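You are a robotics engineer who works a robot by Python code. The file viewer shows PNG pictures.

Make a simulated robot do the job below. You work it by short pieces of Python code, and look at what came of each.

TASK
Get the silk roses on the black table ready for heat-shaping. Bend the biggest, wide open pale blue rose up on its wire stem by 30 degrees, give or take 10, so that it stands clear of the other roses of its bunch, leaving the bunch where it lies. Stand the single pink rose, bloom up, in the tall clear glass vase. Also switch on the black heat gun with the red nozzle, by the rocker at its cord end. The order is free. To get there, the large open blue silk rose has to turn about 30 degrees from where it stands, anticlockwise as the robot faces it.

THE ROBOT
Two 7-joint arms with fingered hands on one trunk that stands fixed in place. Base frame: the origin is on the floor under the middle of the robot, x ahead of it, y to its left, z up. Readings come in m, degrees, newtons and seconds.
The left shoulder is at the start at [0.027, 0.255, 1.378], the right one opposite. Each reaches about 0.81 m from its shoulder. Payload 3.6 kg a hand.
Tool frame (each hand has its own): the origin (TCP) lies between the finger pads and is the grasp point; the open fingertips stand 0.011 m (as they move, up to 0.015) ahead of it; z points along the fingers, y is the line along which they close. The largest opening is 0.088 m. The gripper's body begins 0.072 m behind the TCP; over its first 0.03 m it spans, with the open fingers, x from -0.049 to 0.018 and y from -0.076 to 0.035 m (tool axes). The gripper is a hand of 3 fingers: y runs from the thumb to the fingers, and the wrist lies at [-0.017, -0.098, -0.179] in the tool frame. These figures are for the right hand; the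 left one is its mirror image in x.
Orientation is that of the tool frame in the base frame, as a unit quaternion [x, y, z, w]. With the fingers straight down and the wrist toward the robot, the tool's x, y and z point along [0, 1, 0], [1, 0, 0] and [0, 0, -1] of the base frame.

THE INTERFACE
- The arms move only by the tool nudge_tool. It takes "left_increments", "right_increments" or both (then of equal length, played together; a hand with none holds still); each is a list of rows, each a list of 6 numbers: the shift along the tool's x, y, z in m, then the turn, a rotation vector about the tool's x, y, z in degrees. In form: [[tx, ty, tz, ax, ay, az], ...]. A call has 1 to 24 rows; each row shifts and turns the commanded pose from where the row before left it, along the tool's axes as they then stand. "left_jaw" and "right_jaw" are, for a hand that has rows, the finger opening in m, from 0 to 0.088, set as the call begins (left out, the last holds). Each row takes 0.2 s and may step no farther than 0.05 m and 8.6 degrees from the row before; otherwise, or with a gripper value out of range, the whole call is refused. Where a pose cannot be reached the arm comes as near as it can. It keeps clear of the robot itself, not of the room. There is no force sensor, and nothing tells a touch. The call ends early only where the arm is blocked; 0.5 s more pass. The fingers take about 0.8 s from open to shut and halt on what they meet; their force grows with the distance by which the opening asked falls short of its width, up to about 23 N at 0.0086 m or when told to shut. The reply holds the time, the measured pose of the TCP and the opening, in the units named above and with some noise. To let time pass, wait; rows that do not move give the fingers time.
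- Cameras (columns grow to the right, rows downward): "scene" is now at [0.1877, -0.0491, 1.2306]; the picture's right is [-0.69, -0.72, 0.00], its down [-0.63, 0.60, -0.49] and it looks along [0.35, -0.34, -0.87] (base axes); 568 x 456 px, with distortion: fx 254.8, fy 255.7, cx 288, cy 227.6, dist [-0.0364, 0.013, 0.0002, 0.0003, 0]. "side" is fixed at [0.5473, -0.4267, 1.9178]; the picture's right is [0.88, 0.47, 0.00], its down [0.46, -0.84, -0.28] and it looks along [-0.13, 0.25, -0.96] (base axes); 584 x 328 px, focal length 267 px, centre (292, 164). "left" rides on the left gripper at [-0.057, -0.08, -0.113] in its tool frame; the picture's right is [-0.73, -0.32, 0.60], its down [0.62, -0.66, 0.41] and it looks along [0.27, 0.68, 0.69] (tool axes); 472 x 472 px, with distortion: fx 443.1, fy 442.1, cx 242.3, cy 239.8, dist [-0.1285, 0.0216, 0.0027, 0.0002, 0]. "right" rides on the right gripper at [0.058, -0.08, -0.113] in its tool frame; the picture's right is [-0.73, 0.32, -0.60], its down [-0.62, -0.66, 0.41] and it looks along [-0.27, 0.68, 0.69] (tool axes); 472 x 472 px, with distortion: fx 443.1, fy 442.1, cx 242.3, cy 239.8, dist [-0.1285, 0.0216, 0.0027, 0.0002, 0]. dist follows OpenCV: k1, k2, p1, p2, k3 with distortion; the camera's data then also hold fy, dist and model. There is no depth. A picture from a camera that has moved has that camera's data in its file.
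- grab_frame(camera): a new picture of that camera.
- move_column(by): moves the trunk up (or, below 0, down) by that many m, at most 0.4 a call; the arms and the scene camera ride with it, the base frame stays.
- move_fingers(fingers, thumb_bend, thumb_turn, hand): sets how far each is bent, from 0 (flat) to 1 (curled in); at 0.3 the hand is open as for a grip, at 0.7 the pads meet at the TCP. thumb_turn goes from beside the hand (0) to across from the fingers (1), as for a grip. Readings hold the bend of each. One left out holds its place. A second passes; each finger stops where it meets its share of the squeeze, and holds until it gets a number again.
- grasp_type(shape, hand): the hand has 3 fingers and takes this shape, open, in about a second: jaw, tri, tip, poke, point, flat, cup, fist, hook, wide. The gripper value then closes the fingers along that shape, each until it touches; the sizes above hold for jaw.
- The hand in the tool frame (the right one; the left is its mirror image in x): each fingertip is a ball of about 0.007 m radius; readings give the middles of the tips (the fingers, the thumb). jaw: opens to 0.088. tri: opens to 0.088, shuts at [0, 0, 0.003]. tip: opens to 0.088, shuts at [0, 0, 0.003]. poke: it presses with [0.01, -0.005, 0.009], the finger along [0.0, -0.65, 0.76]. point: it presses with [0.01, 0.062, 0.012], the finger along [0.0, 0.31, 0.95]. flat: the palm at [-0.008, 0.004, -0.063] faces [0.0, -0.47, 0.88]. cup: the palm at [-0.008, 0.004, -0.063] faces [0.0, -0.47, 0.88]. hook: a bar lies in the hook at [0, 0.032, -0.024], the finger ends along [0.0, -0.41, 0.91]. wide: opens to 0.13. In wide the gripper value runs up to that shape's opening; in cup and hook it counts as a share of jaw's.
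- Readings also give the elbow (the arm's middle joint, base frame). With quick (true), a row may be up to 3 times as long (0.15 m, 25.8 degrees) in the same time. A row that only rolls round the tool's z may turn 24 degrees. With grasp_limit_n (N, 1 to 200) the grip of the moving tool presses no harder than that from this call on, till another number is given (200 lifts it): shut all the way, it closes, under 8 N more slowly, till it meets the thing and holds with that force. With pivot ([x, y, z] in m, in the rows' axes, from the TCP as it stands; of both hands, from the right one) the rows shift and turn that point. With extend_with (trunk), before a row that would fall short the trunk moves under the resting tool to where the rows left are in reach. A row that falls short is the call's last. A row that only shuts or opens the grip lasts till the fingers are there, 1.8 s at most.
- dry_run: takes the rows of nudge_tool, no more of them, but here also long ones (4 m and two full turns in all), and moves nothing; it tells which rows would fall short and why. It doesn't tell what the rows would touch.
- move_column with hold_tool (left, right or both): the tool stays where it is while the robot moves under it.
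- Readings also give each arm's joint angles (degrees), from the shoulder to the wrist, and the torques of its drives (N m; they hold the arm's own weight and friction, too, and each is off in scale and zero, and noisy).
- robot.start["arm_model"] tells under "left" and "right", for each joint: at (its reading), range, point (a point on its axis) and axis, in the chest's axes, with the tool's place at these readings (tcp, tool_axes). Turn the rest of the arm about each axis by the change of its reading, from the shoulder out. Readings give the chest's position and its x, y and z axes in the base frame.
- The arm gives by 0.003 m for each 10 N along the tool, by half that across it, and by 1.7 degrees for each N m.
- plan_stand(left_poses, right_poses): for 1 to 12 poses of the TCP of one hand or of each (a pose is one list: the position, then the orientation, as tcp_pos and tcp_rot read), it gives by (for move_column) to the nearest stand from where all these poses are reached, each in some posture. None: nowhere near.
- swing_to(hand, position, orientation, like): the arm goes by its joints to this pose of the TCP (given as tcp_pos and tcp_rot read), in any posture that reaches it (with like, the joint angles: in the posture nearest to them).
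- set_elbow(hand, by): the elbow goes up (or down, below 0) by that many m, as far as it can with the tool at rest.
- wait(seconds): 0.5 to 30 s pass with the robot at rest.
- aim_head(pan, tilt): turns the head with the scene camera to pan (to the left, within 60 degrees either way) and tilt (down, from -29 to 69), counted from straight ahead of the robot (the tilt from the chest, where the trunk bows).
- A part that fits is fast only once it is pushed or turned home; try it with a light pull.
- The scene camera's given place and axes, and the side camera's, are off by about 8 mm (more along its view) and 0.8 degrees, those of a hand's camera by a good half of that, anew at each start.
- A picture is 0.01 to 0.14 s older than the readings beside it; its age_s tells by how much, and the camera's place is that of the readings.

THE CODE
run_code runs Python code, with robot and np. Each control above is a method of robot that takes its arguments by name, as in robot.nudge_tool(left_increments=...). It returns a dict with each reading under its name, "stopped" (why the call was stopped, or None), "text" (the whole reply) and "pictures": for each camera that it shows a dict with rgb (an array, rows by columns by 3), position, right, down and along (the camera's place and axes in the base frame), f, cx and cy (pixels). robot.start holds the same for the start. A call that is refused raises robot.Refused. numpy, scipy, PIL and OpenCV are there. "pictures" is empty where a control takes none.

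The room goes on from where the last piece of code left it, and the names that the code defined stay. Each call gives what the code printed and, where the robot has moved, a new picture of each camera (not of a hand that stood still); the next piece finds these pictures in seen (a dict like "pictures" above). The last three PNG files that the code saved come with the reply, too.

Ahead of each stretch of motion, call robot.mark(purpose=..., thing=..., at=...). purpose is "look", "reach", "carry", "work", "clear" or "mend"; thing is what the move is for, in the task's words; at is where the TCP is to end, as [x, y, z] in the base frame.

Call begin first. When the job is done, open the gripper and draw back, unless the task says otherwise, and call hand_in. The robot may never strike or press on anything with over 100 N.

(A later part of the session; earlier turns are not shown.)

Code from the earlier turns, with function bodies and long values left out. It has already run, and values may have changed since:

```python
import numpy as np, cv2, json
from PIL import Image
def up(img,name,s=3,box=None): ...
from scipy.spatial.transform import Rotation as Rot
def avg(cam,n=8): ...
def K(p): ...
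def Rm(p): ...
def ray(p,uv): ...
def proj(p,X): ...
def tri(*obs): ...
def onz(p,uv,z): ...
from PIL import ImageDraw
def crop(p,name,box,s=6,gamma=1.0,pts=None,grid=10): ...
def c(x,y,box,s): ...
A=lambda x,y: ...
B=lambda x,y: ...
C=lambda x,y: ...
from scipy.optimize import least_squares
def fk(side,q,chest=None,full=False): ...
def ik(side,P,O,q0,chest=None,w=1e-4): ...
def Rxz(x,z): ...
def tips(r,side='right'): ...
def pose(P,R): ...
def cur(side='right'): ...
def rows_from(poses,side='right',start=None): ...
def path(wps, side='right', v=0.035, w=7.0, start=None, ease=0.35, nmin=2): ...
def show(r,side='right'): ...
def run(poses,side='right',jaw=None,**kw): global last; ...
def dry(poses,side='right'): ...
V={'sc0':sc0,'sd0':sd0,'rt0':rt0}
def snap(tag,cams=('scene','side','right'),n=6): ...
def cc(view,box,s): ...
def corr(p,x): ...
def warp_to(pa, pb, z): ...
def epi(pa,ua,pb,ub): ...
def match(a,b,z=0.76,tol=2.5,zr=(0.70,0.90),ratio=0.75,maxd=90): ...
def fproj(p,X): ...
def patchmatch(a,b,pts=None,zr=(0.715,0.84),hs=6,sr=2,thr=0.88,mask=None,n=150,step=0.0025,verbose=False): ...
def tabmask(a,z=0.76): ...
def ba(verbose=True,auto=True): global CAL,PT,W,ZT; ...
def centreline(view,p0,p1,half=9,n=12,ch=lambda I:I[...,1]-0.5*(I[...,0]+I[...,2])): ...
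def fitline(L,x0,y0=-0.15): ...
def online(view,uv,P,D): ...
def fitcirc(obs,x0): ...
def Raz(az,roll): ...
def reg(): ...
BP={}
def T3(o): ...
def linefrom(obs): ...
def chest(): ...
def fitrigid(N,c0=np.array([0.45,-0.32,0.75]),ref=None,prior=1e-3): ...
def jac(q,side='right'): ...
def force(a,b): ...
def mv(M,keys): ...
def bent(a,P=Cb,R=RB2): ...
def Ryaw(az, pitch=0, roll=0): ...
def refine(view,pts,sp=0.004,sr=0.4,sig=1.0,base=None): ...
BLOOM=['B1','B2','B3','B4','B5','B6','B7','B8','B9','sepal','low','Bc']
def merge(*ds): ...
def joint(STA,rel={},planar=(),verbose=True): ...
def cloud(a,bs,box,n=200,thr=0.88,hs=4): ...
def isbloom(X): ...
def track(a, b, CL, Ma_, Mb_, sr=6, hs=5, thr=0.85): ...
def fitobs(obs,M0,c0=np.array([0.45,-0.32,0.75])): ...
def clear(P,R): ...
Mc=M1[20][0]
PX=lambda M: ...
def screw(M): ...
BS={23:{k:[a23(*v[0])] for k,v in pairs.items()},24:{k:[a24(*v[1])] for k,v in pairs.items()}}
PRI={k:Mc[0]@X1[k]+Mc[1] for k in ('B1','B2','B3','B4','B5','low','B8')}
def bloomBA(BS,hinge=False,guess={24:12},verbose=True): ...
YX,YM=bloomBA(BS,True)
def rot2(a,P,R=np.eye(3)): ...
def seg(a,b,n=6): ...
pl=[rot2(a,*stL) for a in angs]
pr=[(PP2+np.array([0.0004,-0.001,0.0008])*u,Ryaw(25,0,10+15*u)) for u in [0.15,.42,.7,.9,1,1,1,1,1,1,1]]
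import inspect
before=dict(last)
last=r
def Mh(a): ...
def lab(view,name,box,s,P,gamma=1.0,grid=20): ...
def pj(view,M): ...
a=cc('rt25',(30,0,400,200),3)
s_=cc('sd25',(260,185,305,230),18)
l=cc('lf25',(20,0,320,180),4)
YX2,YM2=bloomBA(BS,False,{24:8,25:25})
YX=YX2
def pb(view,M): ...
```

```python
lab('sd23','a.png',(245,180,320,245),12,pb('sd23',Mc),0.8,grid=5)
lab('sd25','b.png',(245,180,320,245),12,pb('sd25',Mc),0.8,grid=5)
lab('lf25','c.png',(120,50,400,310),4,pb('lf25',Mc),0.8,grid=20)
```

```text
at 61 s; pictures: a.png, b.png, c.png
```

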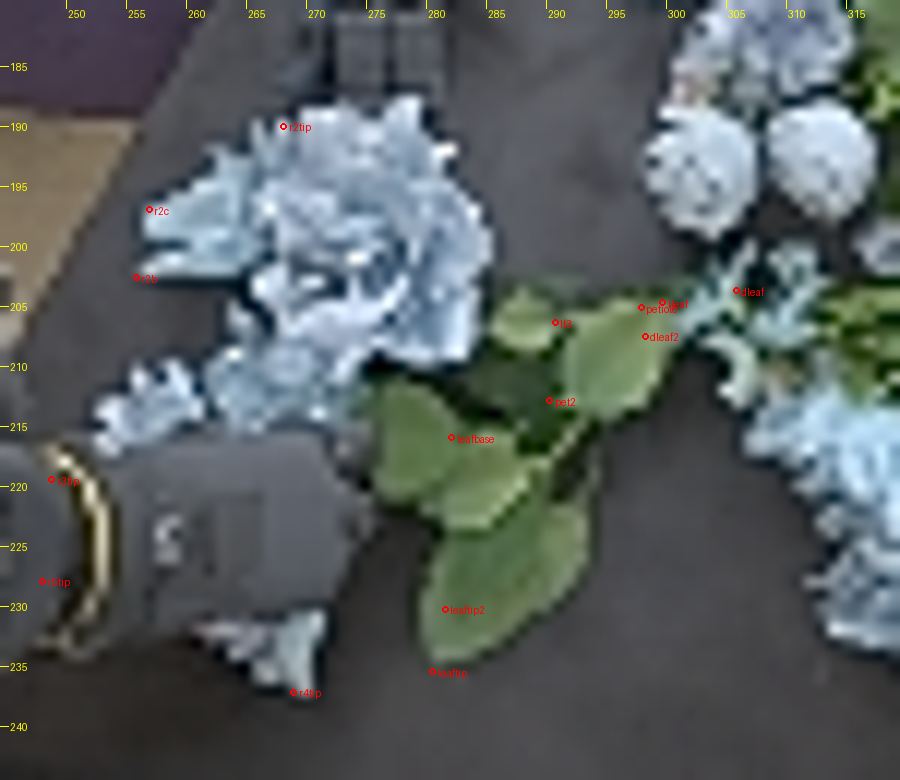

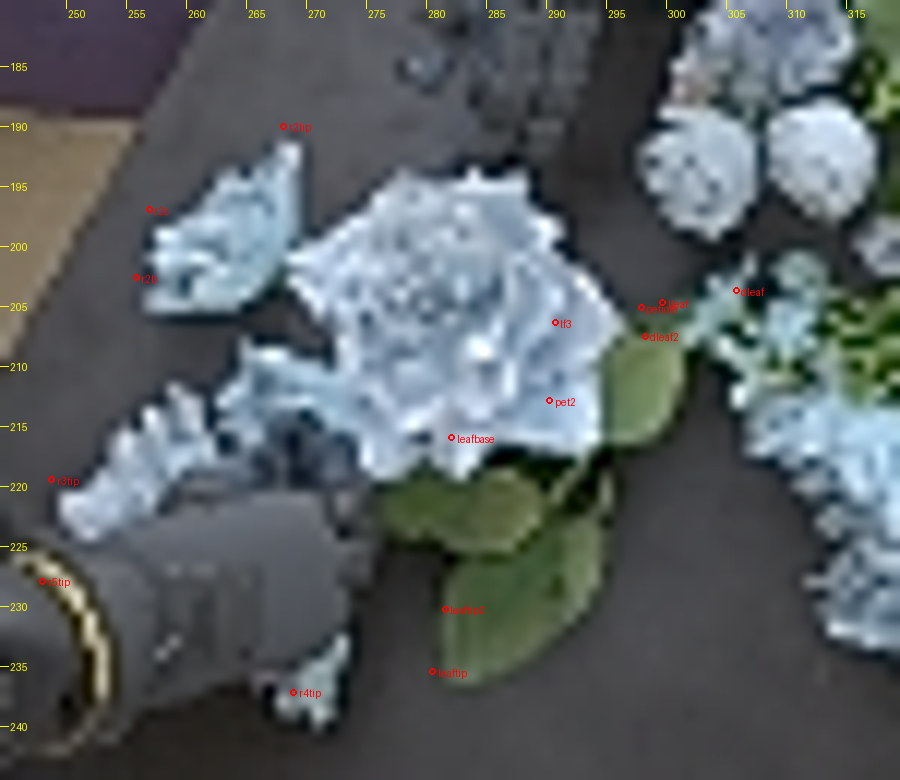

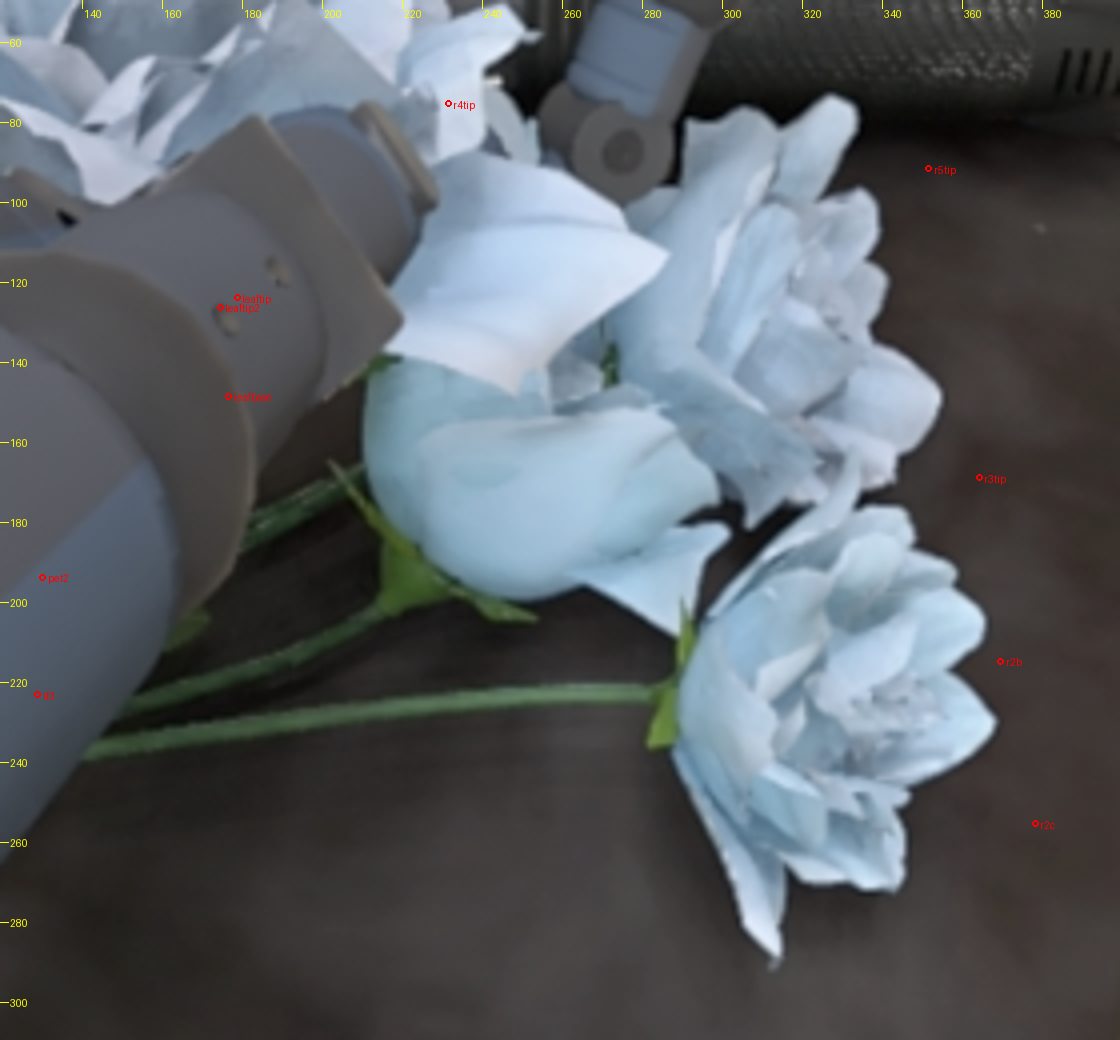

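```python
c23=cc('sc23',(220,0,440,130),5); c25=cc('sc25',(220,0,440,130),5); d23=cc('sd23',(245,180,320,245),12); d25=cc('sd25',(245,180,320,245),12); l25=cc('lf25',(120,50,400,310),4); r25=cc('rt25',(0,130,472,472),2.5)
N25={'r2tip':[c25(660,533),d25(292,142),l25(775,967)],'r2b':[c25(902,402),d25(143,305),l25(985,630)],'r2c':[c25(882,478),d25(153,232),l25(997,722)],
'r4tip':[d25(322,730),r25(1040,673)],'leaftip':[d25(458,688)],'dleaf':[c25(100,305)],'petiole':[c25(220,297)],'dleaf2':[c25(228,270)],'leafbase':[c25(498,130)],'lleaf':[c25(187,167)]}
M25=fitrigid(N25)
def mul(A,B): return A[0]@B[0],A[0]@B[1]+A[1]
def inv(A): return A[0].T,-A[0].T@A[1]
D=mul(M25,inv(Mc)); print('bunch change 23->25'); screw(D); print(np.degrees(Rot.from_matrix(D[0]).as_rotvec()))
print('relative'); screw(mul(inv(D),YM2[25]))
# own BA of bunch change from paired observations
PAIR=[('r2tip',[c23(645,612)],[c25(660,533),d25(292,142),l25(775,967)]),('r2b',[c23(908,455),d23(138,275)],[c25(902,402),d25(143,305),l25(985,630)]),('r2c',[c23(873,548),d23(145,205)],[c25(882,478),d25(153,232),l25(997,722)]),
('r2low',[c23(765,633),d23(218,145)],[c25(772,570),d25(222,172),l25(895,890)]),('r5a',[c23(1070,140)],[c25(1040,132),l25(852,105)]),('r5b',[c23(957,88)],[c25(938,63)]),('r5c',[c23(960,443),d23(178,362)],[c25(943,417),d25(175,383)]),
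('r4tip',[d23(305,697)],[d25(322,730),r25(1040,673)]),('leaftip',[d23(438,665)],[d25(458,688)]),('lleafc',[d23(612,358)],[d25(635,388)])]
def pairBA(PAIR,c0=np.array([.42,-.36,.75])):
    X0=np.array([Mc[0]@BP[k]+Mc[1] if k in BP else onz(W[a[0][0]],a[0][1],0.765) for k,a,b in PAIR]); n=len(PAIR)
    def f(x):
        X=x[6:].reshape(-1,3); R=Rot.from_rotvec(x[3:6]).as_matrix(); e=[]
        for (k,a,b),P in zip(PAIR,X):
            for v,uv in a: e.append((proj(W[v],P)[0]-uv)/{'rt':2,'lf':3,'sc':.7,'sd':.5}[v[:2]])
            for v,uv in b: e.append((proj(W[v],R@(P-c0)+c0+x[:3])[0]-uv)/{'rt':2,'lf':3,'sc':.7,'sd':.5}[v[:2]])
        e.append(((X-X0)/0.015).ravel()); return np.concatenate(e)
    s=least_squares(f,np.r_[np.zeros(6),X0.ravel()],x_scale=.01,loss='soft_l1'); sd=np.sqrt(np.diag(np.linalg.inv(s.jac.T@s.jac)))
    print(s.cost,s.x[:3],np.degrees(s.x[3:6]),np.degrees(sd[3:6]),np.round(s.fun[:-3*n],1)); R=Rot.from_rotvec(s.x[3:6]).as_matrix(); return R,c0+s.x[:3]-R@c0
D2=pairBA(PAIR); screw(mul(inv(D2),YM2[25]))
print(force(before,last))
```

```text
t [0.0223 0.0013 0.0075] rot [13.0227  3.7012 -9.2161] |rot| 16.4 sd [0.0006 0.0006 0.0013] [0.7 0.6 0.4] 
 res [ -1.7  -1.6  -0.5   0.5   2.1   0.3   0.2  -0.9   0.3   0.8 -12.  -21.3  -1.8   0.6   0.3   0.7   1.9   2.1  -0.5   0.1   1.8   0.4  -0.5   0.5
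  -3.1  -3.1  -1.2   3.2  -1.   -2.    3.1   5.1   0.8   4.5]
bunch change 23->25
angle 8.6 axis [0.8572 0.4969 0.1351] point [ 0.5712 -0.2872  0.6991] slide 0.005147712643378885
[7.3974 4.2878 1.166 ]
relative
angle 22.0 axis [-0.3682  0.914   0.1706] point [ 0.5583 -0.2544  0.7341] slide 0.0038685683657848527
57.53371411220154 [ 0.0091 -0.0075  0.0121] [ 5.3203 -3.8233  1.6942] [0.6648 2.0871 0.5127] [  0.4  -0.   -1.2  -0.2  -0.8   0.5   0.6   0.4  -0.6   0.1  -0.2  -0.7   0.9   0.3   0.   -0.   -1.7  -3.7   0.9  -2.3   0.5  -0.2  -1.    0.9
   0.1   0.5   0.8   0.6  -0.1   0.3  -1.8   0.5  -1.1  -1.1  -1.3   0.2   2.8   2.4  -0.6   0.4   1.   -0.   -0.7  -1.6   0.   -1.4  -0.1   1.4
  -1.    1.2 -13.6  -1.4  -0.   -2.5 -10.9   0.8  -0.8   0.2   0.    0.1  -0.1  -0.3  -0.3  -0.2   0.3   0.3   1.1   1.   -1.3  -0.9]
angle 28.9 axis [-0.1909  0.973   0.1298] point [ 0.5101 -0.2647  0.7261] slide -0.0012650111271277293
(array([ 1.1797,  0.4841, -3.0568]), array([-1.5368,  0.5053, -2.3386, -0.0188, -0.5549, -0.4387]))
at 61 s; pictures: none, as the robot has not moved
```

```python
print({k:np.round(W[k]['position'],3).tolist() for k in W if k[:2]=='sc'})
p=pb('sc20',Mc); print({k:np.round(v).tolist() for k,v in p.items()})
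lab('sc20','a.png',(190,70,410,200),5,p,0.8)
lab('sc21','b.png',(220,0,440,130),5,pb('sc21',Mc),0.8)
lab('sc24','c.png',(220,0,440,130),5,pb('sc24',Mc),0.8)
```

```text
{'sc0': [0.182, -0.054, 1.224], 'sc1': [0.183, -0.053, 1.224], 'sc2': [0.195, -0.054, 1.067], 'sc3': [0.196, -0.054, 1.066], 'sc4': [0.196, -0.054, 1.067], 'sc5': [0.196, -0.054, 1.067], 'sc6': [0.196, -0.054, 1.067], 'sc7': [0.196, -0.054, 1.066], 'sc8': [0.197, -0.055, 1.066], 'sc9': [0.197, -0.054, 1.066], 'sc10': [0.196, -0.054, 1.066], 'sc11': [0.196, -0.054, 1.067], 'sc12': [0.196, -0.054, 1.066], 'sc13': [0.196, -0.054, 1.067], 'sc14': [0.195, -0.054, 1.067], 'sc15': [0.196, -0.054, 1.067], 'sc16': [0.196, -0.054, 1.067], 'sc17': [0.196, -0.054, 1.067], 'sc18': [0.196, -0.054, 1.067], 'sc19': [0.196, -0.054, 1.067], 'sc20': [0.196, -0.056, 1.066], 'sc21': [0.215, -0.056, 0.936], 'sc22': [0.215, -0.056, 0.936], 'sc23': [0.215, -0.056, 0.936], 'sc24': [0.215, -0.056, 0.937], 'sc25': [0.215, -0.056, 0.936]}
{'r2tip': [324.0, 183.0], 'dleaf': [244.0, 135.0], 'dleaf2': [264.0, 129.0], 'lleaf': [258.0, 122.0], 'petiole': [263.0, 136.0], 'r3tip': [381.0, 149.0], 'r4tip': [345.0, 92.0], 'lf3': [280.0, 130.0], 'pet2': [286.0, 122.0], 'leafbase': [306.0, 111.0], 'leaftip': [319.0, 106.0], 'leaftip2': [315.0, 105.0], 'r5tip': [388.0, 113.0], 'r2b': [362.0, 159.0], 'r2c': [357.0, 174.0]}
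at 61 s; pictures: a.png, b.png, c.png
```

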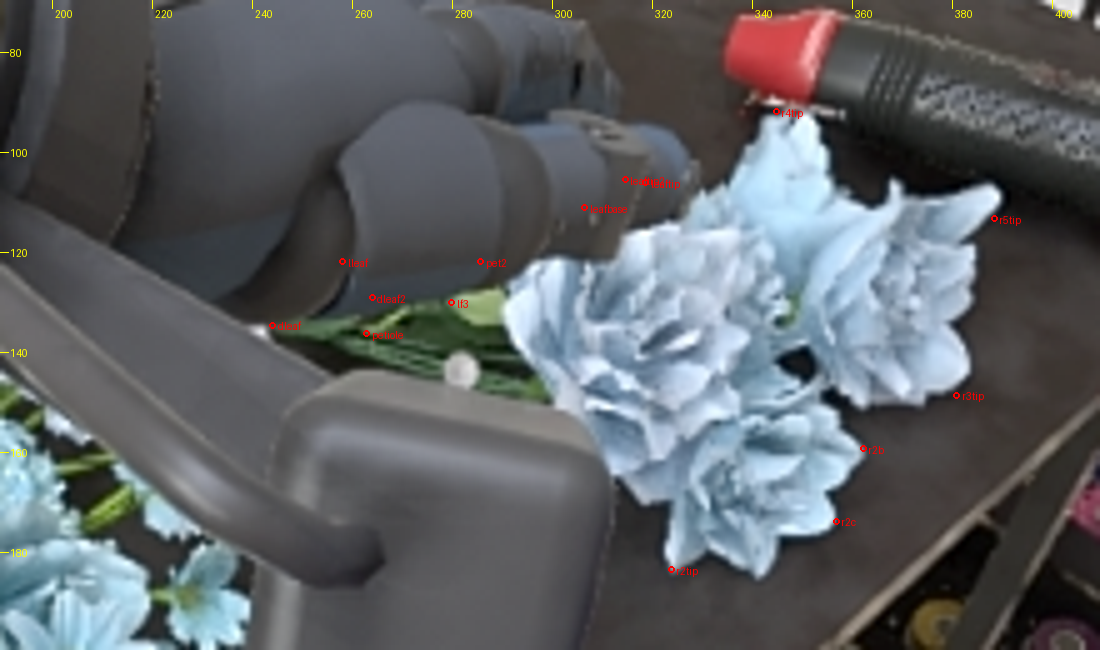

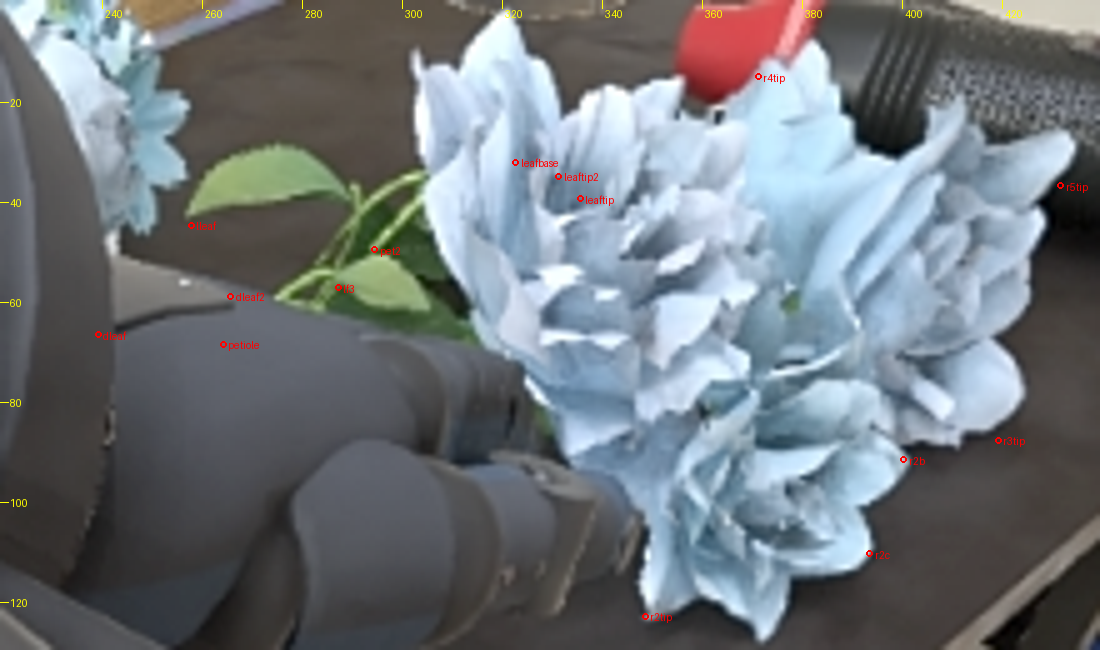

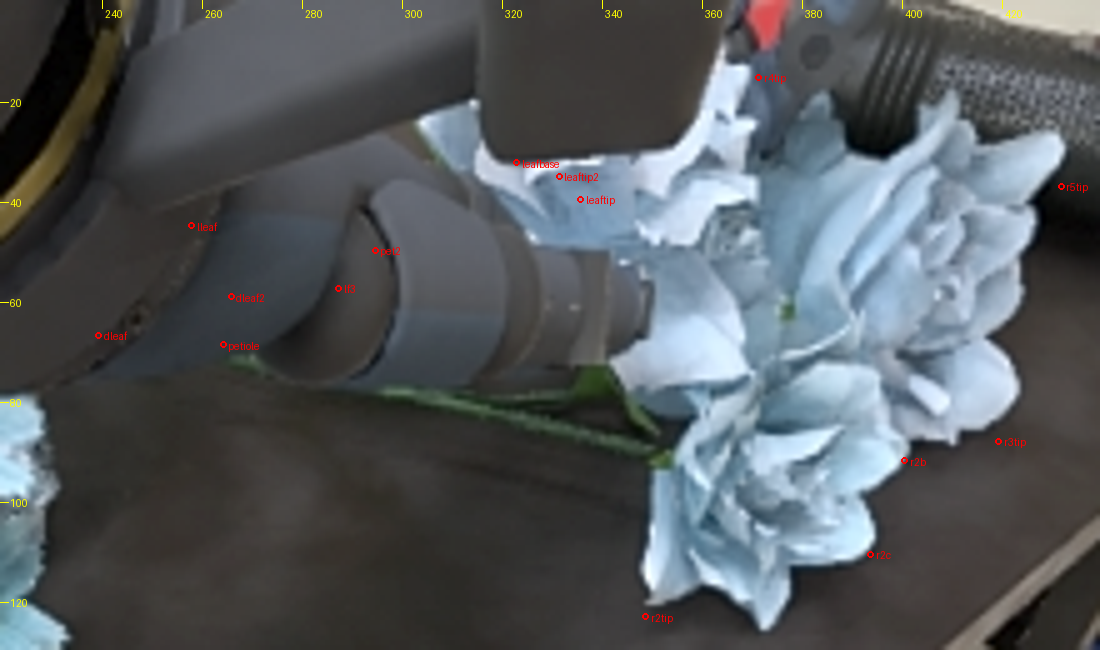

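```python
c21=cc('sc21',(220,0,440,130),5); c24=cc('sc24',(220,0,440,130),5)
PAIR2=[p for p in PAIR if p[0] not in('r5a','r5c')]+[('r5a',[c23(1070,140)],[c25(1040,132)]),('r5c',[c23(960,443)],[c25(943,417)]),('lleaf',[c21(187,213)],[c25(187,167)]),('lf3',[c21(337,278)],[c25(337,235)]),('lf3t',[c21(430,310)],[c25(426,268)]),('r2cal',[c24(653,460)],[c25(655,402),l25(655,693)])]
PAIR2=[(k,a,[o for o in b if not(k=='r2b' and o[0]=='lf25') and not (k=='r2c' and o[0]=='lf25')]) for k,a,b in PAIR2]
D2=pairBA(PAIR2); screw(D2); screw(mul(inv(D2),YM2[25]))
```

```text
35.701033251684784 [ 0.0098 -0.0081  0.0039] [3.6364 2.1431 1.219 ] [0.5387 0.6347 0.372 ] [ 0.5 -1.7 -1.3  0.7 -0.8  0.4  0.7  0.7 -0.8  0.5 -0.2 -0.3  0.7 -0.5  0.1  0.6  0.8 -0.7  0.5 -0.5 -0.5  0.8 -0.   0.3 -0.6  0.2 -1.6  0.5 -0.4
 -0.8 -1.6  0.4  3.   2.3  0.4 -1.  -0.5  1.1 -0.4 -0.3  0.2  0.3 -0.  -0.1  0.1 -0.3 -0.1  0.4  0.8  0.  -0.8 -0.  -0.  -0.1  0.   0.1 -0.9  1.1
  0.9 -1.2  0.1 -0.  -0.1  0.   0.3  0.  -0.3 -0.  -0.3  0.5  0.3 -0.5  0.2  0.3  0.2 -0.6 -0.9  2.6]
angle 4.4 axis [0.8277 0.4878 0.2775] point [ 0.6023 -0.2973  0.6431] slide 0.0052430139610008105
angle 22.9 axis [-0.1866  0.9625  0.1971] point [ 0.5576 -0.2568  0.7353] slide 0.005502855598519971
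at 61 s; pictures: none, as the robot has not moved
```

```python
stL=pl[-1]; stR=pr[-1]
pl2=[rot2(a,*stL) for a in (1.2,3.4,6.0,8.2,9.5)]
rl=rows_from(pl2,'left',stL)
print(robot.dry_run(left_increments=rl)['text'][:400])
before=dict(last)
robot.mark(purpose='work',thing='biggest, wide open pale blue rose',at=[float(x) for x in pl2[-1][0]])
r=robot.nudge_tool(left_increments=rl); last=r
print(r['stopped'],r['left_tcp_pos'],pl2[-1][0],r['right_tcp_pos'],force(before,last))
snap(26,('scene','side','right','left')); reg()
crop(V['sd26'],'a.png',(245,180,320,245),12,0.8,grid=5)
crop(V['rt26'],'b.png',(30,0,400,200),3,grid=20)
crop(V['lf26'],'c.png',(20,0,320,180),4,grid=20)
```

```text
every row is in reach
left fingertips at the last pose, as now bent (base frame): [[0.454, -0.293, 0.867], [0.464, -0.283, 0.853], [0.433, -0.265, 0.906]]
None [0.3978, -0.2204, 0.8631] [ 0.3987 -0.2214  0.8646] [0.4195, -0.3996, 0.7904] (array([-1.0242, -0.619 ,  1.2086]), array([-2.6079, -0.615 ,  1.6285, -0.0095, -0.3237, -0.2538]))
at 62 s; pictures: scene, left, side, a.png, b.png, c.png
```

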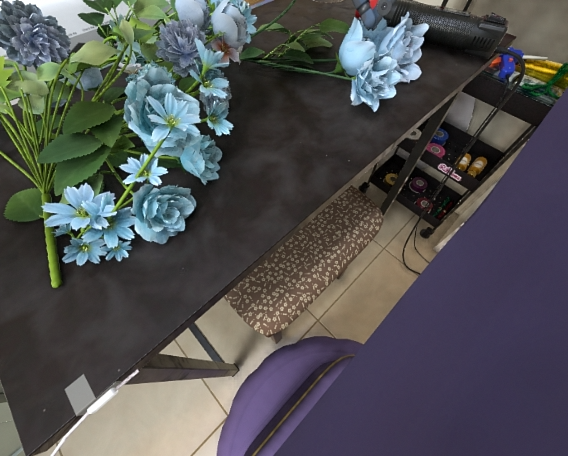

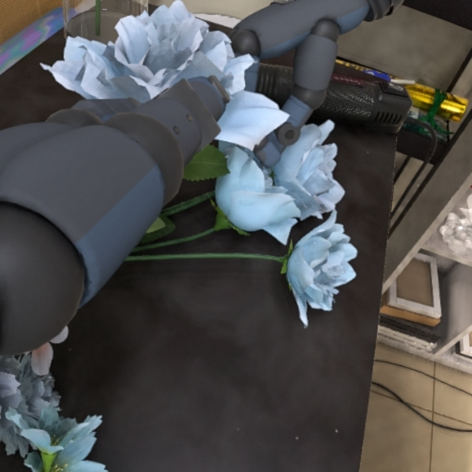

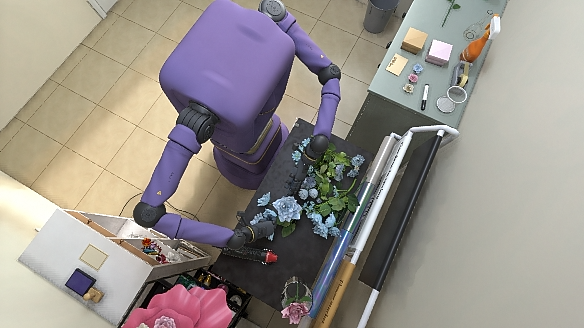

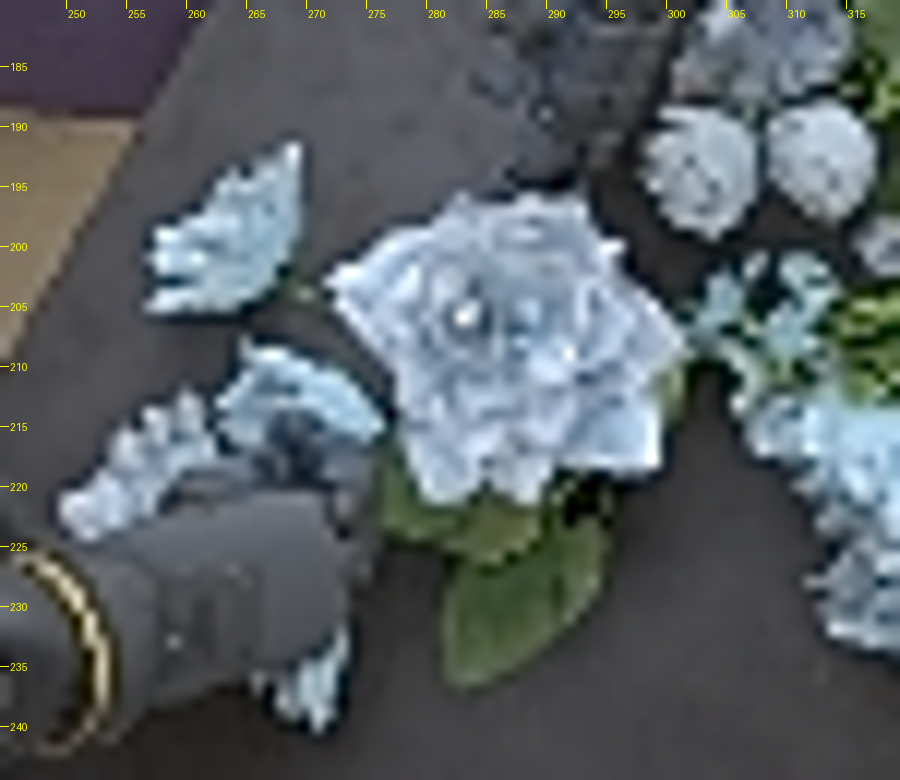

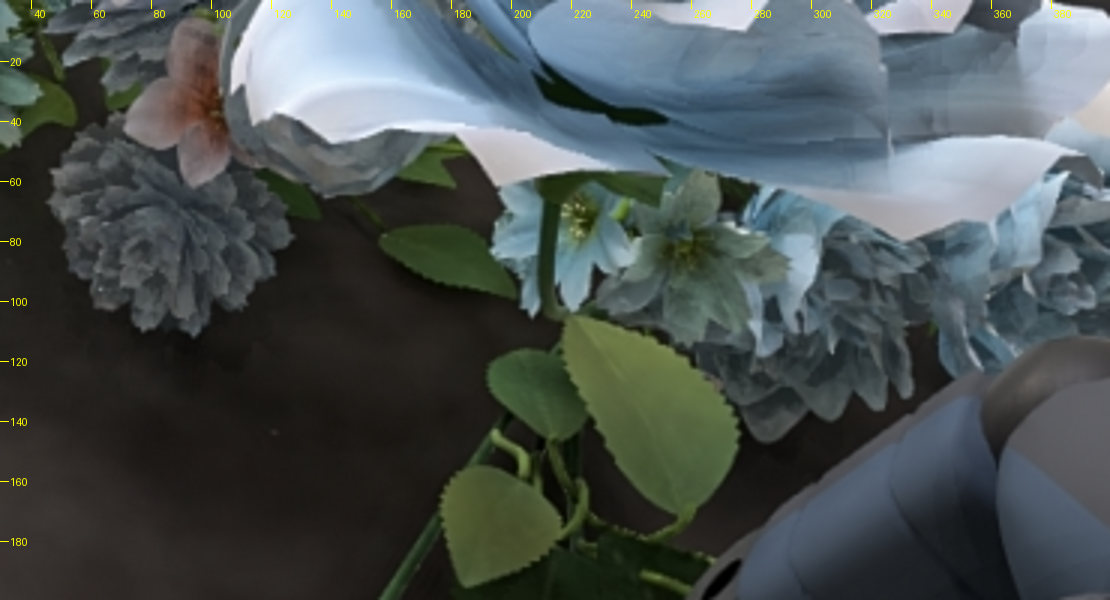

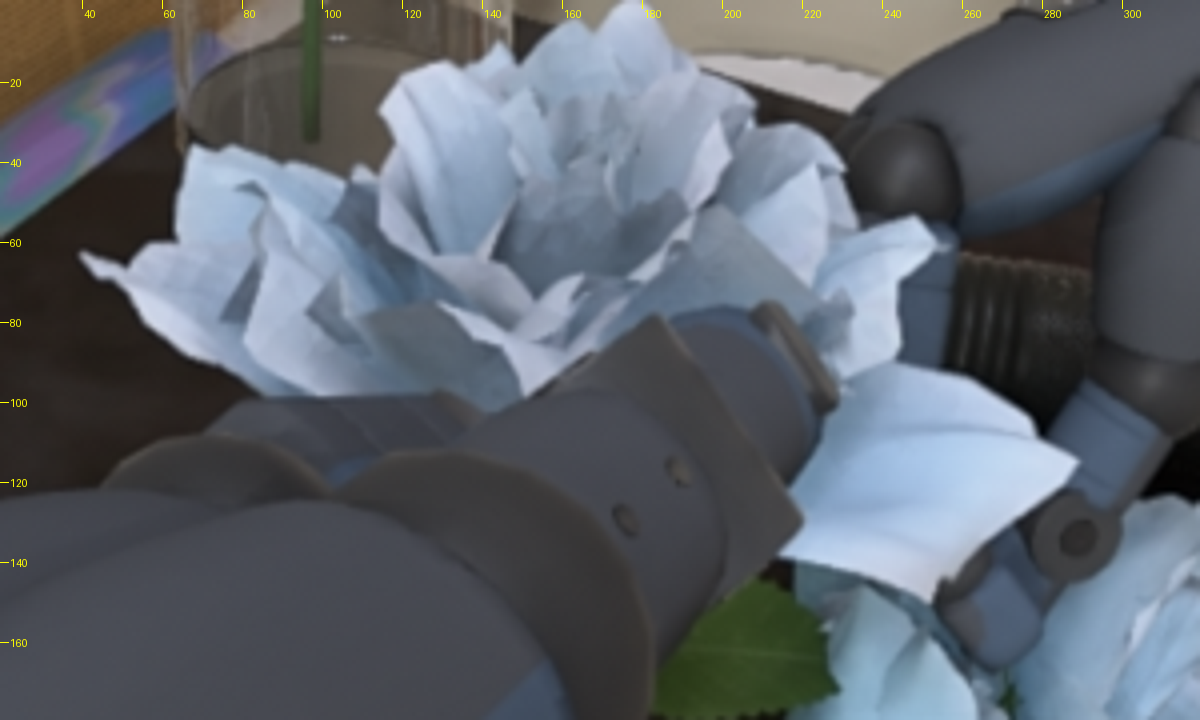

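```python
a=cc('rt26',(30,0,400,200),3); s_=cc('sd26',(245,180,320,245),12); l=cc('lf26',(20,0,320,180),4); l5=cc('lf25',(20,0,320,180),4); a5=cc('rt25',(30,0,400,200),3); s5=cc('sd25',(260,185,305,230),18)
BS[26]={'B1':[s_(685,345),l(80,254)],'B2':[s_(660,468),l(192,146)],'B3':[s_(530,505),l(501,42)],'low':[l(932,602)],'P8':[a(745,30)],'I5':[a(950,33)],'low2':[l(1080,460),a(498,187),s_(325,282)],'lowc':[a(905,240)],'B5':[l(778,555)]}
BS[25].update({'low2':[l5(1068,453),a5(297,457),s5(157,298)],'lowc':[a5(710,474)],'B5':[l5(782,547)]}); BS[25]['B3'].append(l5(494,31))
PRI['low2']=inv(YM2[25])[0]@T3(BS[25]['low2'])[0]+inv(YM2[25])[1]; print(T3(BS[25]['low2']),T3(BS[26]['low2']))
BS[25].pop('lowc');BS[26].pop('lowc')
for s in (22,23,24):
    BS[s]['B4']=[o for o in BS[s]['B4'] if o[0][:2]!='sc']
YX,YM=bloomBA(BS,False,{24:8,25:25,26:33})
print('25->26'); screw(mul(YM[26],inv(YM[25])))
print('rel'); screw(mul(inv(D2),YM[26])); screw(mul(inv(D),YM[26]))
lab('rt26','a.png',(30,0,472,200),2.5,pj('rt26',YM[26]))
lab('lf26','c.png',(20,0,320,180),4,pj('lf26',YM[26]))
```

```text
(array([ 0.3962, -0.3466,  0.831 ]), [5.9, 36.9, 2.0]) (array([ 0.4145, -0.3498,  0.8588]), [5.4, 37.5, 2.0])
cost 128.0502179308558
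24 [ 0.0106 -0.0002  0.0246] [0.7 9.1 3.3] sd [1.1 0.7 0.6]
angle 9.7 axis [0.0675 0.9375 0.3415] point [ 0.5544 -0.2678  0.7589] slide 0.00891855326418724
22 [-0.0008  0.0004 -0.0011] [-1.3 -0.5 -0. ] sd [0.9 0.6 0.5]
25 [ 0.0493 -0.0114  0.0615] [-1.6 25.   6.5] sd [1.2 0.8 0.5]
angle 25.8 axis [-0.0601  0.9661  0.2511] point [ 0.5682 -0.2554  0.7276] slide 0.001503222163058473
26 [ 0.0712 -0.0108  0.0794] [-5.  33.   7.8] sd [1.4 1.1 0.9]
angle 34.3 axis [-0.1468  0.9626  0.2277] point [ 0.5696 -0.2535  0.7274] slide -0.0027273719969981946
[((24, 'I3', 'rt24'), array([ 6.3, -3.3])), ((22, 'B3', 'rt20'), array([1.4, 2.7])), ((22, 'I3', 'rt20'), array([-3.3,  1.8])), ((22, 'bud1', 'rt22'), array([-4.8, -9.2])), ((25, 'B3', 'rt25'), array([ 0.6, -2.9])), ((25, 'I5', 'rt25'), array([-3.5,  0. ])), ((25, 'I3', 'rt25'), array([-0.4,  2.8])), ((25, 'low2', 'lf25'), array([-7.8, -6.4])), ((25, 'low2', 'sd25'), array([2.4, 8. ])), ((26, 'low2', 'lf26'), array([-9.4, -6.3])), ((26, 'low2', 'sd26'), array([2.9, 8.4]))]
25->26
angle 8.8 axis [-0.399   0.8892  0.224 ] point [ 0.5707 -0.2485  0.7339] slide -0.004196072159405357
rel
angle 32.7 axis [-0.255   0.9524  0.1672] point [ 0.5561 -0.2563  0.7341] slide 0.001200422428246786
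angle 31.9 axis [-0.3794  0.9153  0.1354] point [ 0.5565 -0.2552  0.7348] slide -0.0004729923708050113
at 62 s; pictures: a.png, c.png
```

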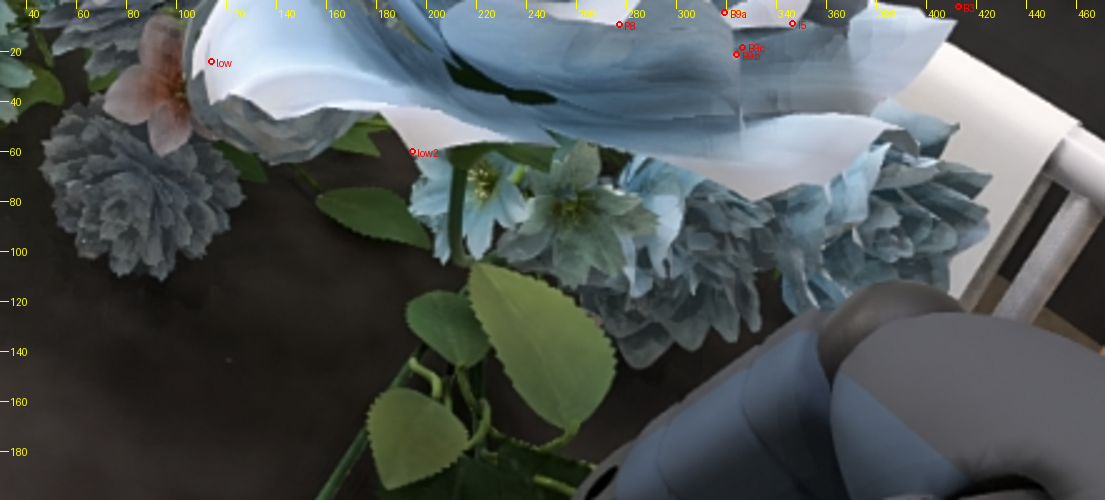

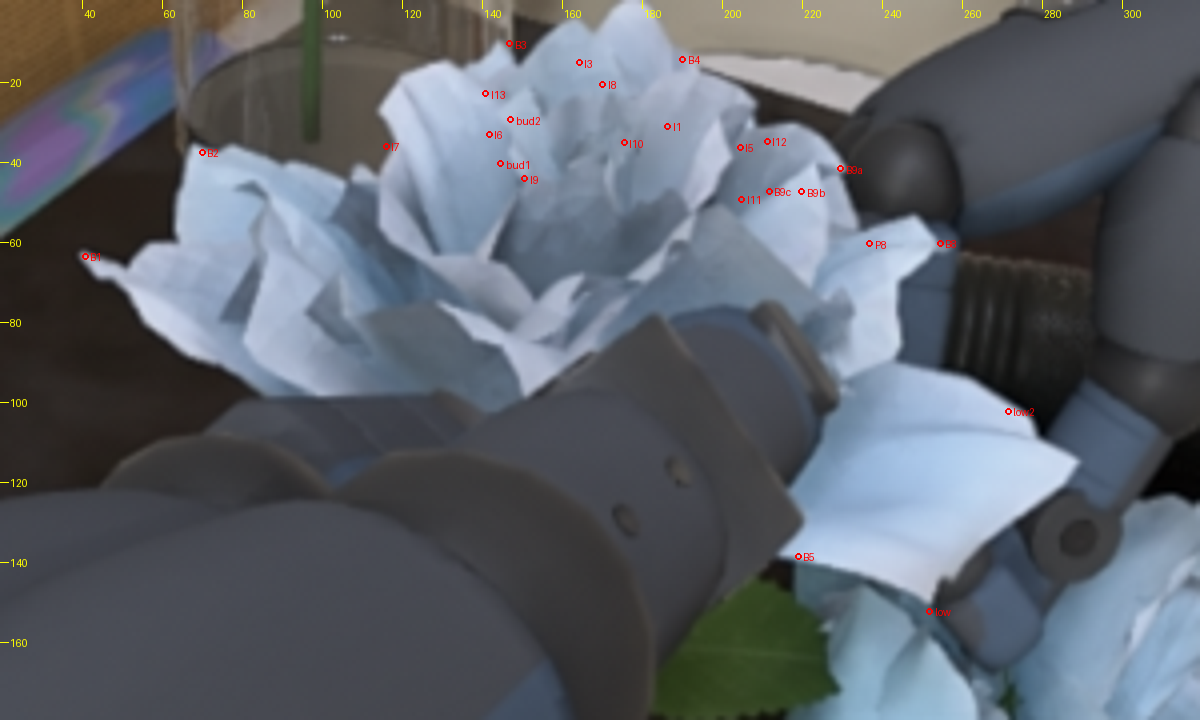

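```python
G=np.array([0.32,-0.59,0.762])
for k in W:
    try:
        uv=proj(W[k],G)[0]; h,w=V[k]['rgb'].shape[:2]; d=G-W[k]['position']
        if 0<uv[0]<w and 0<uv[1]<h and d@W[k]['along']>0 and k[:2] in('rt','lf'): print(k,uv.round(),np.linalg.norm(d).round(2))
    except Exception as e: pass
def mosaic(items,name,half=24,s=10,gamma=0.6,P=None):
    ims=[]
    for k,hf in items:
        uv=proj(W[k],G)[0]; box=(int(uv[0])-hf,int(uv[1])-hf,int(uv[0])+hf,int(uv[1])+hf); sc=480/(2*hf)
        crop(V[k],'t.png',box,sc,gamma,grid=10,pts=None if P is None else [proj(W[k],p)[0] for p in P]); im=Image.open('t.png').copy(); ImageDraw.Draw(im).text((200,465),k,fill=(0,255,0)); ims.append(im); print(k,box,sc)
    n=len(ims); out=Image.new('RGB',(480*min(n,3),480*((n+2)//3)))
    for i,im in enumerate(ims): out.paste(im,(480*(i%3),480*(i//3)))
    out.save(name)
mosaic([('sc26',20),('sc11',20),('sc0',15),('lf25',30),('lf26',30),('rt0',24)],'a.png')
```

```text
rt0 [306. 442.] 0.49
rt12 [415. 265.] 0.41
rt16 [452. 273.] 0.42
lf25 [408.  43.] 0.48
lf26 [398.  95.] 0.5
sc26 (476, 5, 516, 45) 12.0
sc11 (419, 81, 459, 121) 12.0
sc0 (387, 141, 417, 171) 16.0
lf25 (377, 12, 437, 72) 8.0
lf26 (368, 65, 428, 125) 8.0
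rt0 (282, 417, 330, 465) 10.0
at 62 s; pictures: t.png, a.png
```

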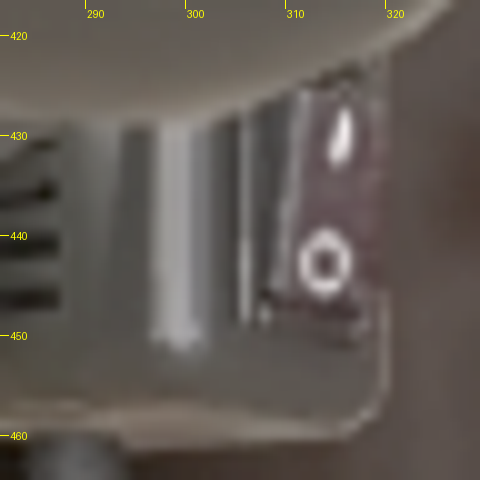

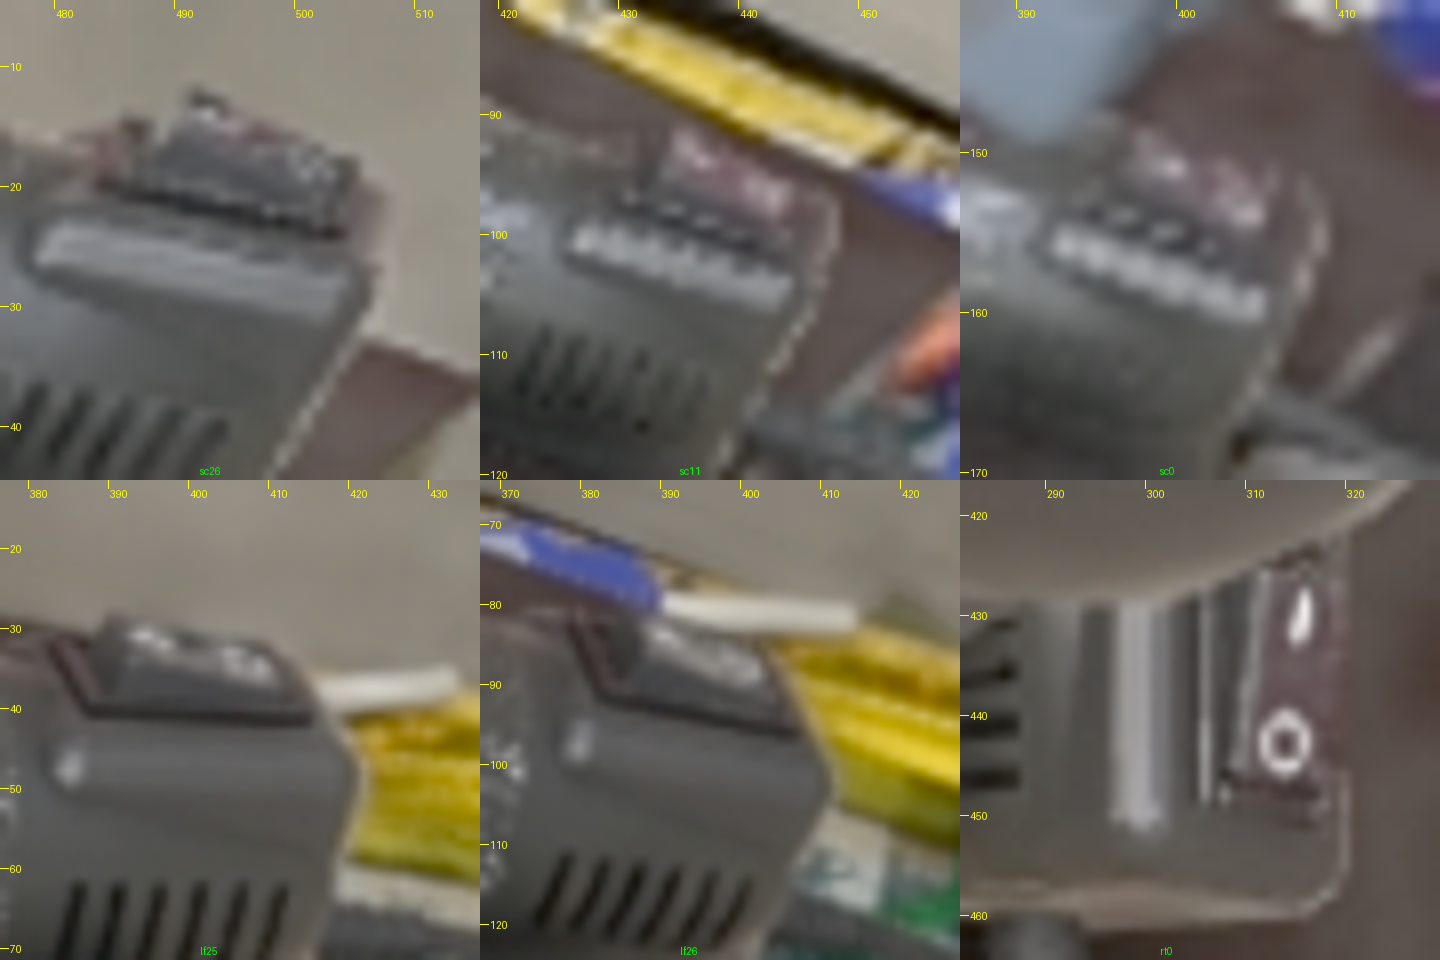

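```python
def mo(i,k,box,sc): return lambda x,y:(k,c(x-480*(i%3),y-480*(i//3),box,sc))
m0=mo(0,'sc26',(476,5,516,45),12);m1=mo(1,'sc11',(419,81,459,121),12);m2=mo(2,'sc0',(387,141,417,171),16);m3=mo(3,'lf25',(377,12,437,72),8);m4=mo(4,'lf26',(368,65,428,125),8);m5=mo(5,'rt0',(282,417,330,465),10)
OI=[m0(218,120),m1(693,155),m2(1168,168),m3(145,638),m4(668,637),m5(1301,617)]
OO=[m0(305,165),m1(768,198),m2(1238,205),m3(245,662),m4(738,668),m5(1285,743)]
XI,e=T3(OI);print(XI,e); XO,e=T3(OO);print(XO,e); print(XI-XO)
for k in ['B5','low','B1','B2','B3','B8']: print(k,YM[26][0]@YX[k]+YM[26][1])
print(tips(last,'left'),tips(last,'right'))
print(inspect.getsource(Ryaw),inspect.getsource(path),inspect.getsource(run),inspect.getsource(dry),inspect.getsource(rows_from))
print(cur('left'),cur('right'))
```

```text
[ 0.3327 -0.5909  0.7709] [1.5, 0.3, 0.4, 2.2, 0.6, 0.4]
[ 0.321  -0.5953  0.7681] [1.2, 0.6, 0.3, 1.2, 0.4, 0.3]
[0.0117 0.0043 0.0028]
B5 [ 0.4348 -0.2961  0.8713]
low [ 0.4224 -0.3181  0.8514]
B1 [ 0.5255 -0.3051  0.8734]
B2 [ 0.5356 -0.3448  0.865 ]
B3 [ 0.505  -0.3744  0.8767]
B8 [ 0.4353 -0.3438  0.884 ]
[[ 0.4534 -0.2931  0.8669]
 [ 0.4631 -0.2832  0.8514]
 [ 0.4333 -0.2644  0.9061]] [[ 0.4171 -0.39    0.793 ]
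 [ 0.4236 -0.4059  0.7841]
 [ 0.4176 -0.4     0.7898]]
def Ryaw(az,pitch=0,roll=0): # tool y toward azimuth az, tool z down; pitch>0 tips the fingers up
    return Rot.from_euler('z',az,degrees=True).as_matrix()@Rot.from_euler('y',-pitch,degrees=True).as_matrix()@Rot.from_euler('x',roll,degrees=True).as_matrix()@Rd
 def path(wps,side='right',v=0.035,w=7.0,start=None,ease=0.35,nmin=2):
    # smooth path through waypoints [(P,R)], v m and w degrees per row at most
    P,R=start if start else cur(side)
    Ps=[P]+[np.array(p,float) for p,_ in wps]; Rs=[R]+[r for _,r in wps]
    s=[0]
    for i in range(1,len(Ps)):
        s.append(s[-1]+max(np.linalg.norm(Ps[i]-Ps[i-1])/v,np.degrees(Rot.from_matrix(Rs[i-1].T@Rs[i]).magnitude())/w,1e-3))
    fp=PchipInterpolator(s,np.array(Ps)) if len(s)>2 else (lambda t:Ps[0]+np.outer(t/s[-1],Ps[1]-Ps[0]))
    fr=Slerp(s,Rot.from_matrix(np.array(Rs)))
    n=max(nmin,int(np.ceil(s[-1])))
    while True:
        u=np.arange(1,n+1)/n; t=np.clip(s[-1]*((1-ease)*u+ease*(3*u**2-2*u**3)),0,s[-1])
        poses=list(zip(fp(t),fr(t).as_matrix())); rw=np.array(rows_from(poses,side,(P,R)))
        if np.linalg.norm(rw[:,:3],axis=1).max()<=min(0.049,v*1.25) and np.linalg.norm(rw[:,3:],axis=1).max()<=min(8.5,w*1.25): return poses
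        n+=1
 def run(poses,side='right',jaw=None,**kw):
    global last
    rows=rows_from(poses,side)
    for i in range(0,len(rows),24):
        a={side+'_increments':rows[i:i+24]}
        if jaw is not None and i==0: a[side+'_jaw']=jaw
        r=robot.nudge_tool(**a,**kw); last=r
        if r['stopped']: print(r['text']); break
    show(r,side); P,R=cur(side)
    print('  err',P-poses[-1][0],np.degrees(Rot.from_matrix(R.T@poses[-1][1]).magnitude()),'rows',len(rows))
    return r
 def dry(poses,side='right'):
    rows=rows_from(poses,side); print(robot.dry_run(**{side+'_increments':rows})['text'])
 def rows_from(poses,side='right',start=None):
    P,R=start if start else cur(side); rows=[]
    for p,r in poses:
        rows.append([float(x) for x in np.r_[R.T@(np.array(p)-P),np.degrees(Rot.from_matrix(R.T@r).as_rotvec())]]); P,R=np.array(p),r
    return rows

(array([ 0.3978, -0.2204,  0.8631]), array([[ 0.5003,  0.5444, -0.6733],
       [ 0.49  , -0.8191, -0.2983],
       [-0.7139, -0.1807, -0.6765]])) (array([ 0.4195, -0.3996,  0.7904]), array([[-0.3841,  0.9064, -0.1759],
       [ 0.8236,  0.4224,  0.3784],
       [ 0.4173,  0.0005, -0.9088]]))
at 62 s; pictures: none, as the robot has not moved
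```

```python
PT=np.array([0.01,0.062,0.012]); TG=np.array([0.334,-0.5905,0.771])
print([ (j['range']) for j in robot.start['arm_model']['right']['joints']] if 'joints' in robot.start['arm_model']['right'] else robot.start['arm_model']['right'])
for px in [(210,262),(188,240),(153,284),(60,210)]:
    print(px,[onz(W['sd26'],px,z).round(3) for z in (0.80,0.88)])
for az,pi,ro in [(20,-15,0),(20,-15,10),(0,-15,0),(0,-10,10),(-20,-10,0),(20,-5,10)]:
    R=Ryaw(az,pi,ro); P=TG-R@PT
    rows=rows_from([(stR[0]+[-0.02,-0.05,0.07],stR[1]),(P+[0,0,0.05],R),(P,R)],start=stR)
    print(az,pi,ro,P,robot.dry_run(right_increments=rows)['text'][:300])
```

```text
{'at': [-47.22, 25.02, 17.94, 141.73, 23.47, -58.51, 10.72], 'range': [[-66.0, 170.0], [-23.0, 147.0], [-147.0, 147.0], [2.0, 144.0], [-164.0, 164.0], [-115.0, 115.0], [-172.0, 172.0]], 'point': [[0.018, -0.1866, 0.0008], [0.018, -0.2546, 0.0008], [-0.0442, -0.2942, -0.0569], [-0.1676, -0.3947, -0.2093], [-0.0721, -0.394, -0.2245], [0.1201, -0.3629, -0.2036], [0.1541, -0.3629, -0.2468]], 'axis': [[0.0, -1.0, 0.0], [-0.6802, 0.0, 0.733], [-0.6642, -0.4229, -0.6164], [0.0854, -0.8621, 0.4994], [0.9814, 0.1592, 0.1069], [0.1467, -0.9824, 0.1157], [0.618, -0.0003, -0.7862]], 'slides': [False, False, False, False, False, False, False], 'tcp': [0.2215, -0.3462, -0.3805], 'tool_axes': [[-0.0005, 1.0, -0.0008], [0.9998, 0.0005, 0.0204], [0.0204, -0.0008, -0.9998]]}
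(210, 262) [array([ 0.303, -0.657,  0.8  ]), array([ 0.321, -0.641,  0.88 ])]
(188, 240) [array([ 0.179, -0.629,  0.8  ]), array([ 0.205, -0.615,  0.88 ])]
(153, 284) [array([ 0.153, -0.829,  0.8  ]), array([ 0.182, -0.801,  0.88 ])]
(60, 210) [array([-0.359, -0.783,  0.8  ]), array([-0.294, -0.758,  0.88 ])]
20 -15 0 [ 0.2841 -0.6193  0.7986] every row is in reach
right fingertips at the last pose, as now bent (base frame): [[0.281, -0.61, 0.798], [0.288, -0.628, 0.798], [0.282, -0.62, 0.799]]
20 -15 10 [ 0.2843 -0.6213  0.7968] every row is in reach
right fingertips at the last pose, as now bent (base frame): [[0.282, -0.611, 0.797], [0.288, -0.63, 0.794], [0.282, -0.622, 0.798]]
0 -15 0 [ 0.2772 -0.6005  0.7986] every row is in reach
right fingertips at the last pose, as now bent (base frame): [[0.278, -0.59, 0.797], [0.278, -0.61, 0.798], [0.275, -0.6, 0.799]]
0 -10 10 [ 0.2747 -0.6024  0.7917] every row is in reach
right fingertips at the last pose, as now bent (base frame): [[0.276, -0.592, 0.792], [0.275, -0.612, 0.789], [0.273, -0.602, 0.792]]
-20 -10 0 [ 0.2752 -0.5797  0.7936] every row is in reach
right fingertips at the last pose, as now bent (base frame): [[0.28, -0.57, 0.792], [0.273, -0.589, 0.792], [0.273, -0.579, 0.794]]
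20 -5 10 [ 0.2809 -0.6225  0.7864] every row is in reach
right fingertips at the last pose, as now bent (base frame): [[0.279, -0.612, 0.787], [0.285, -0.631, 0.784], [0.279, -0.623, 0.787]]
at 62 s; pictures: scene, side
```

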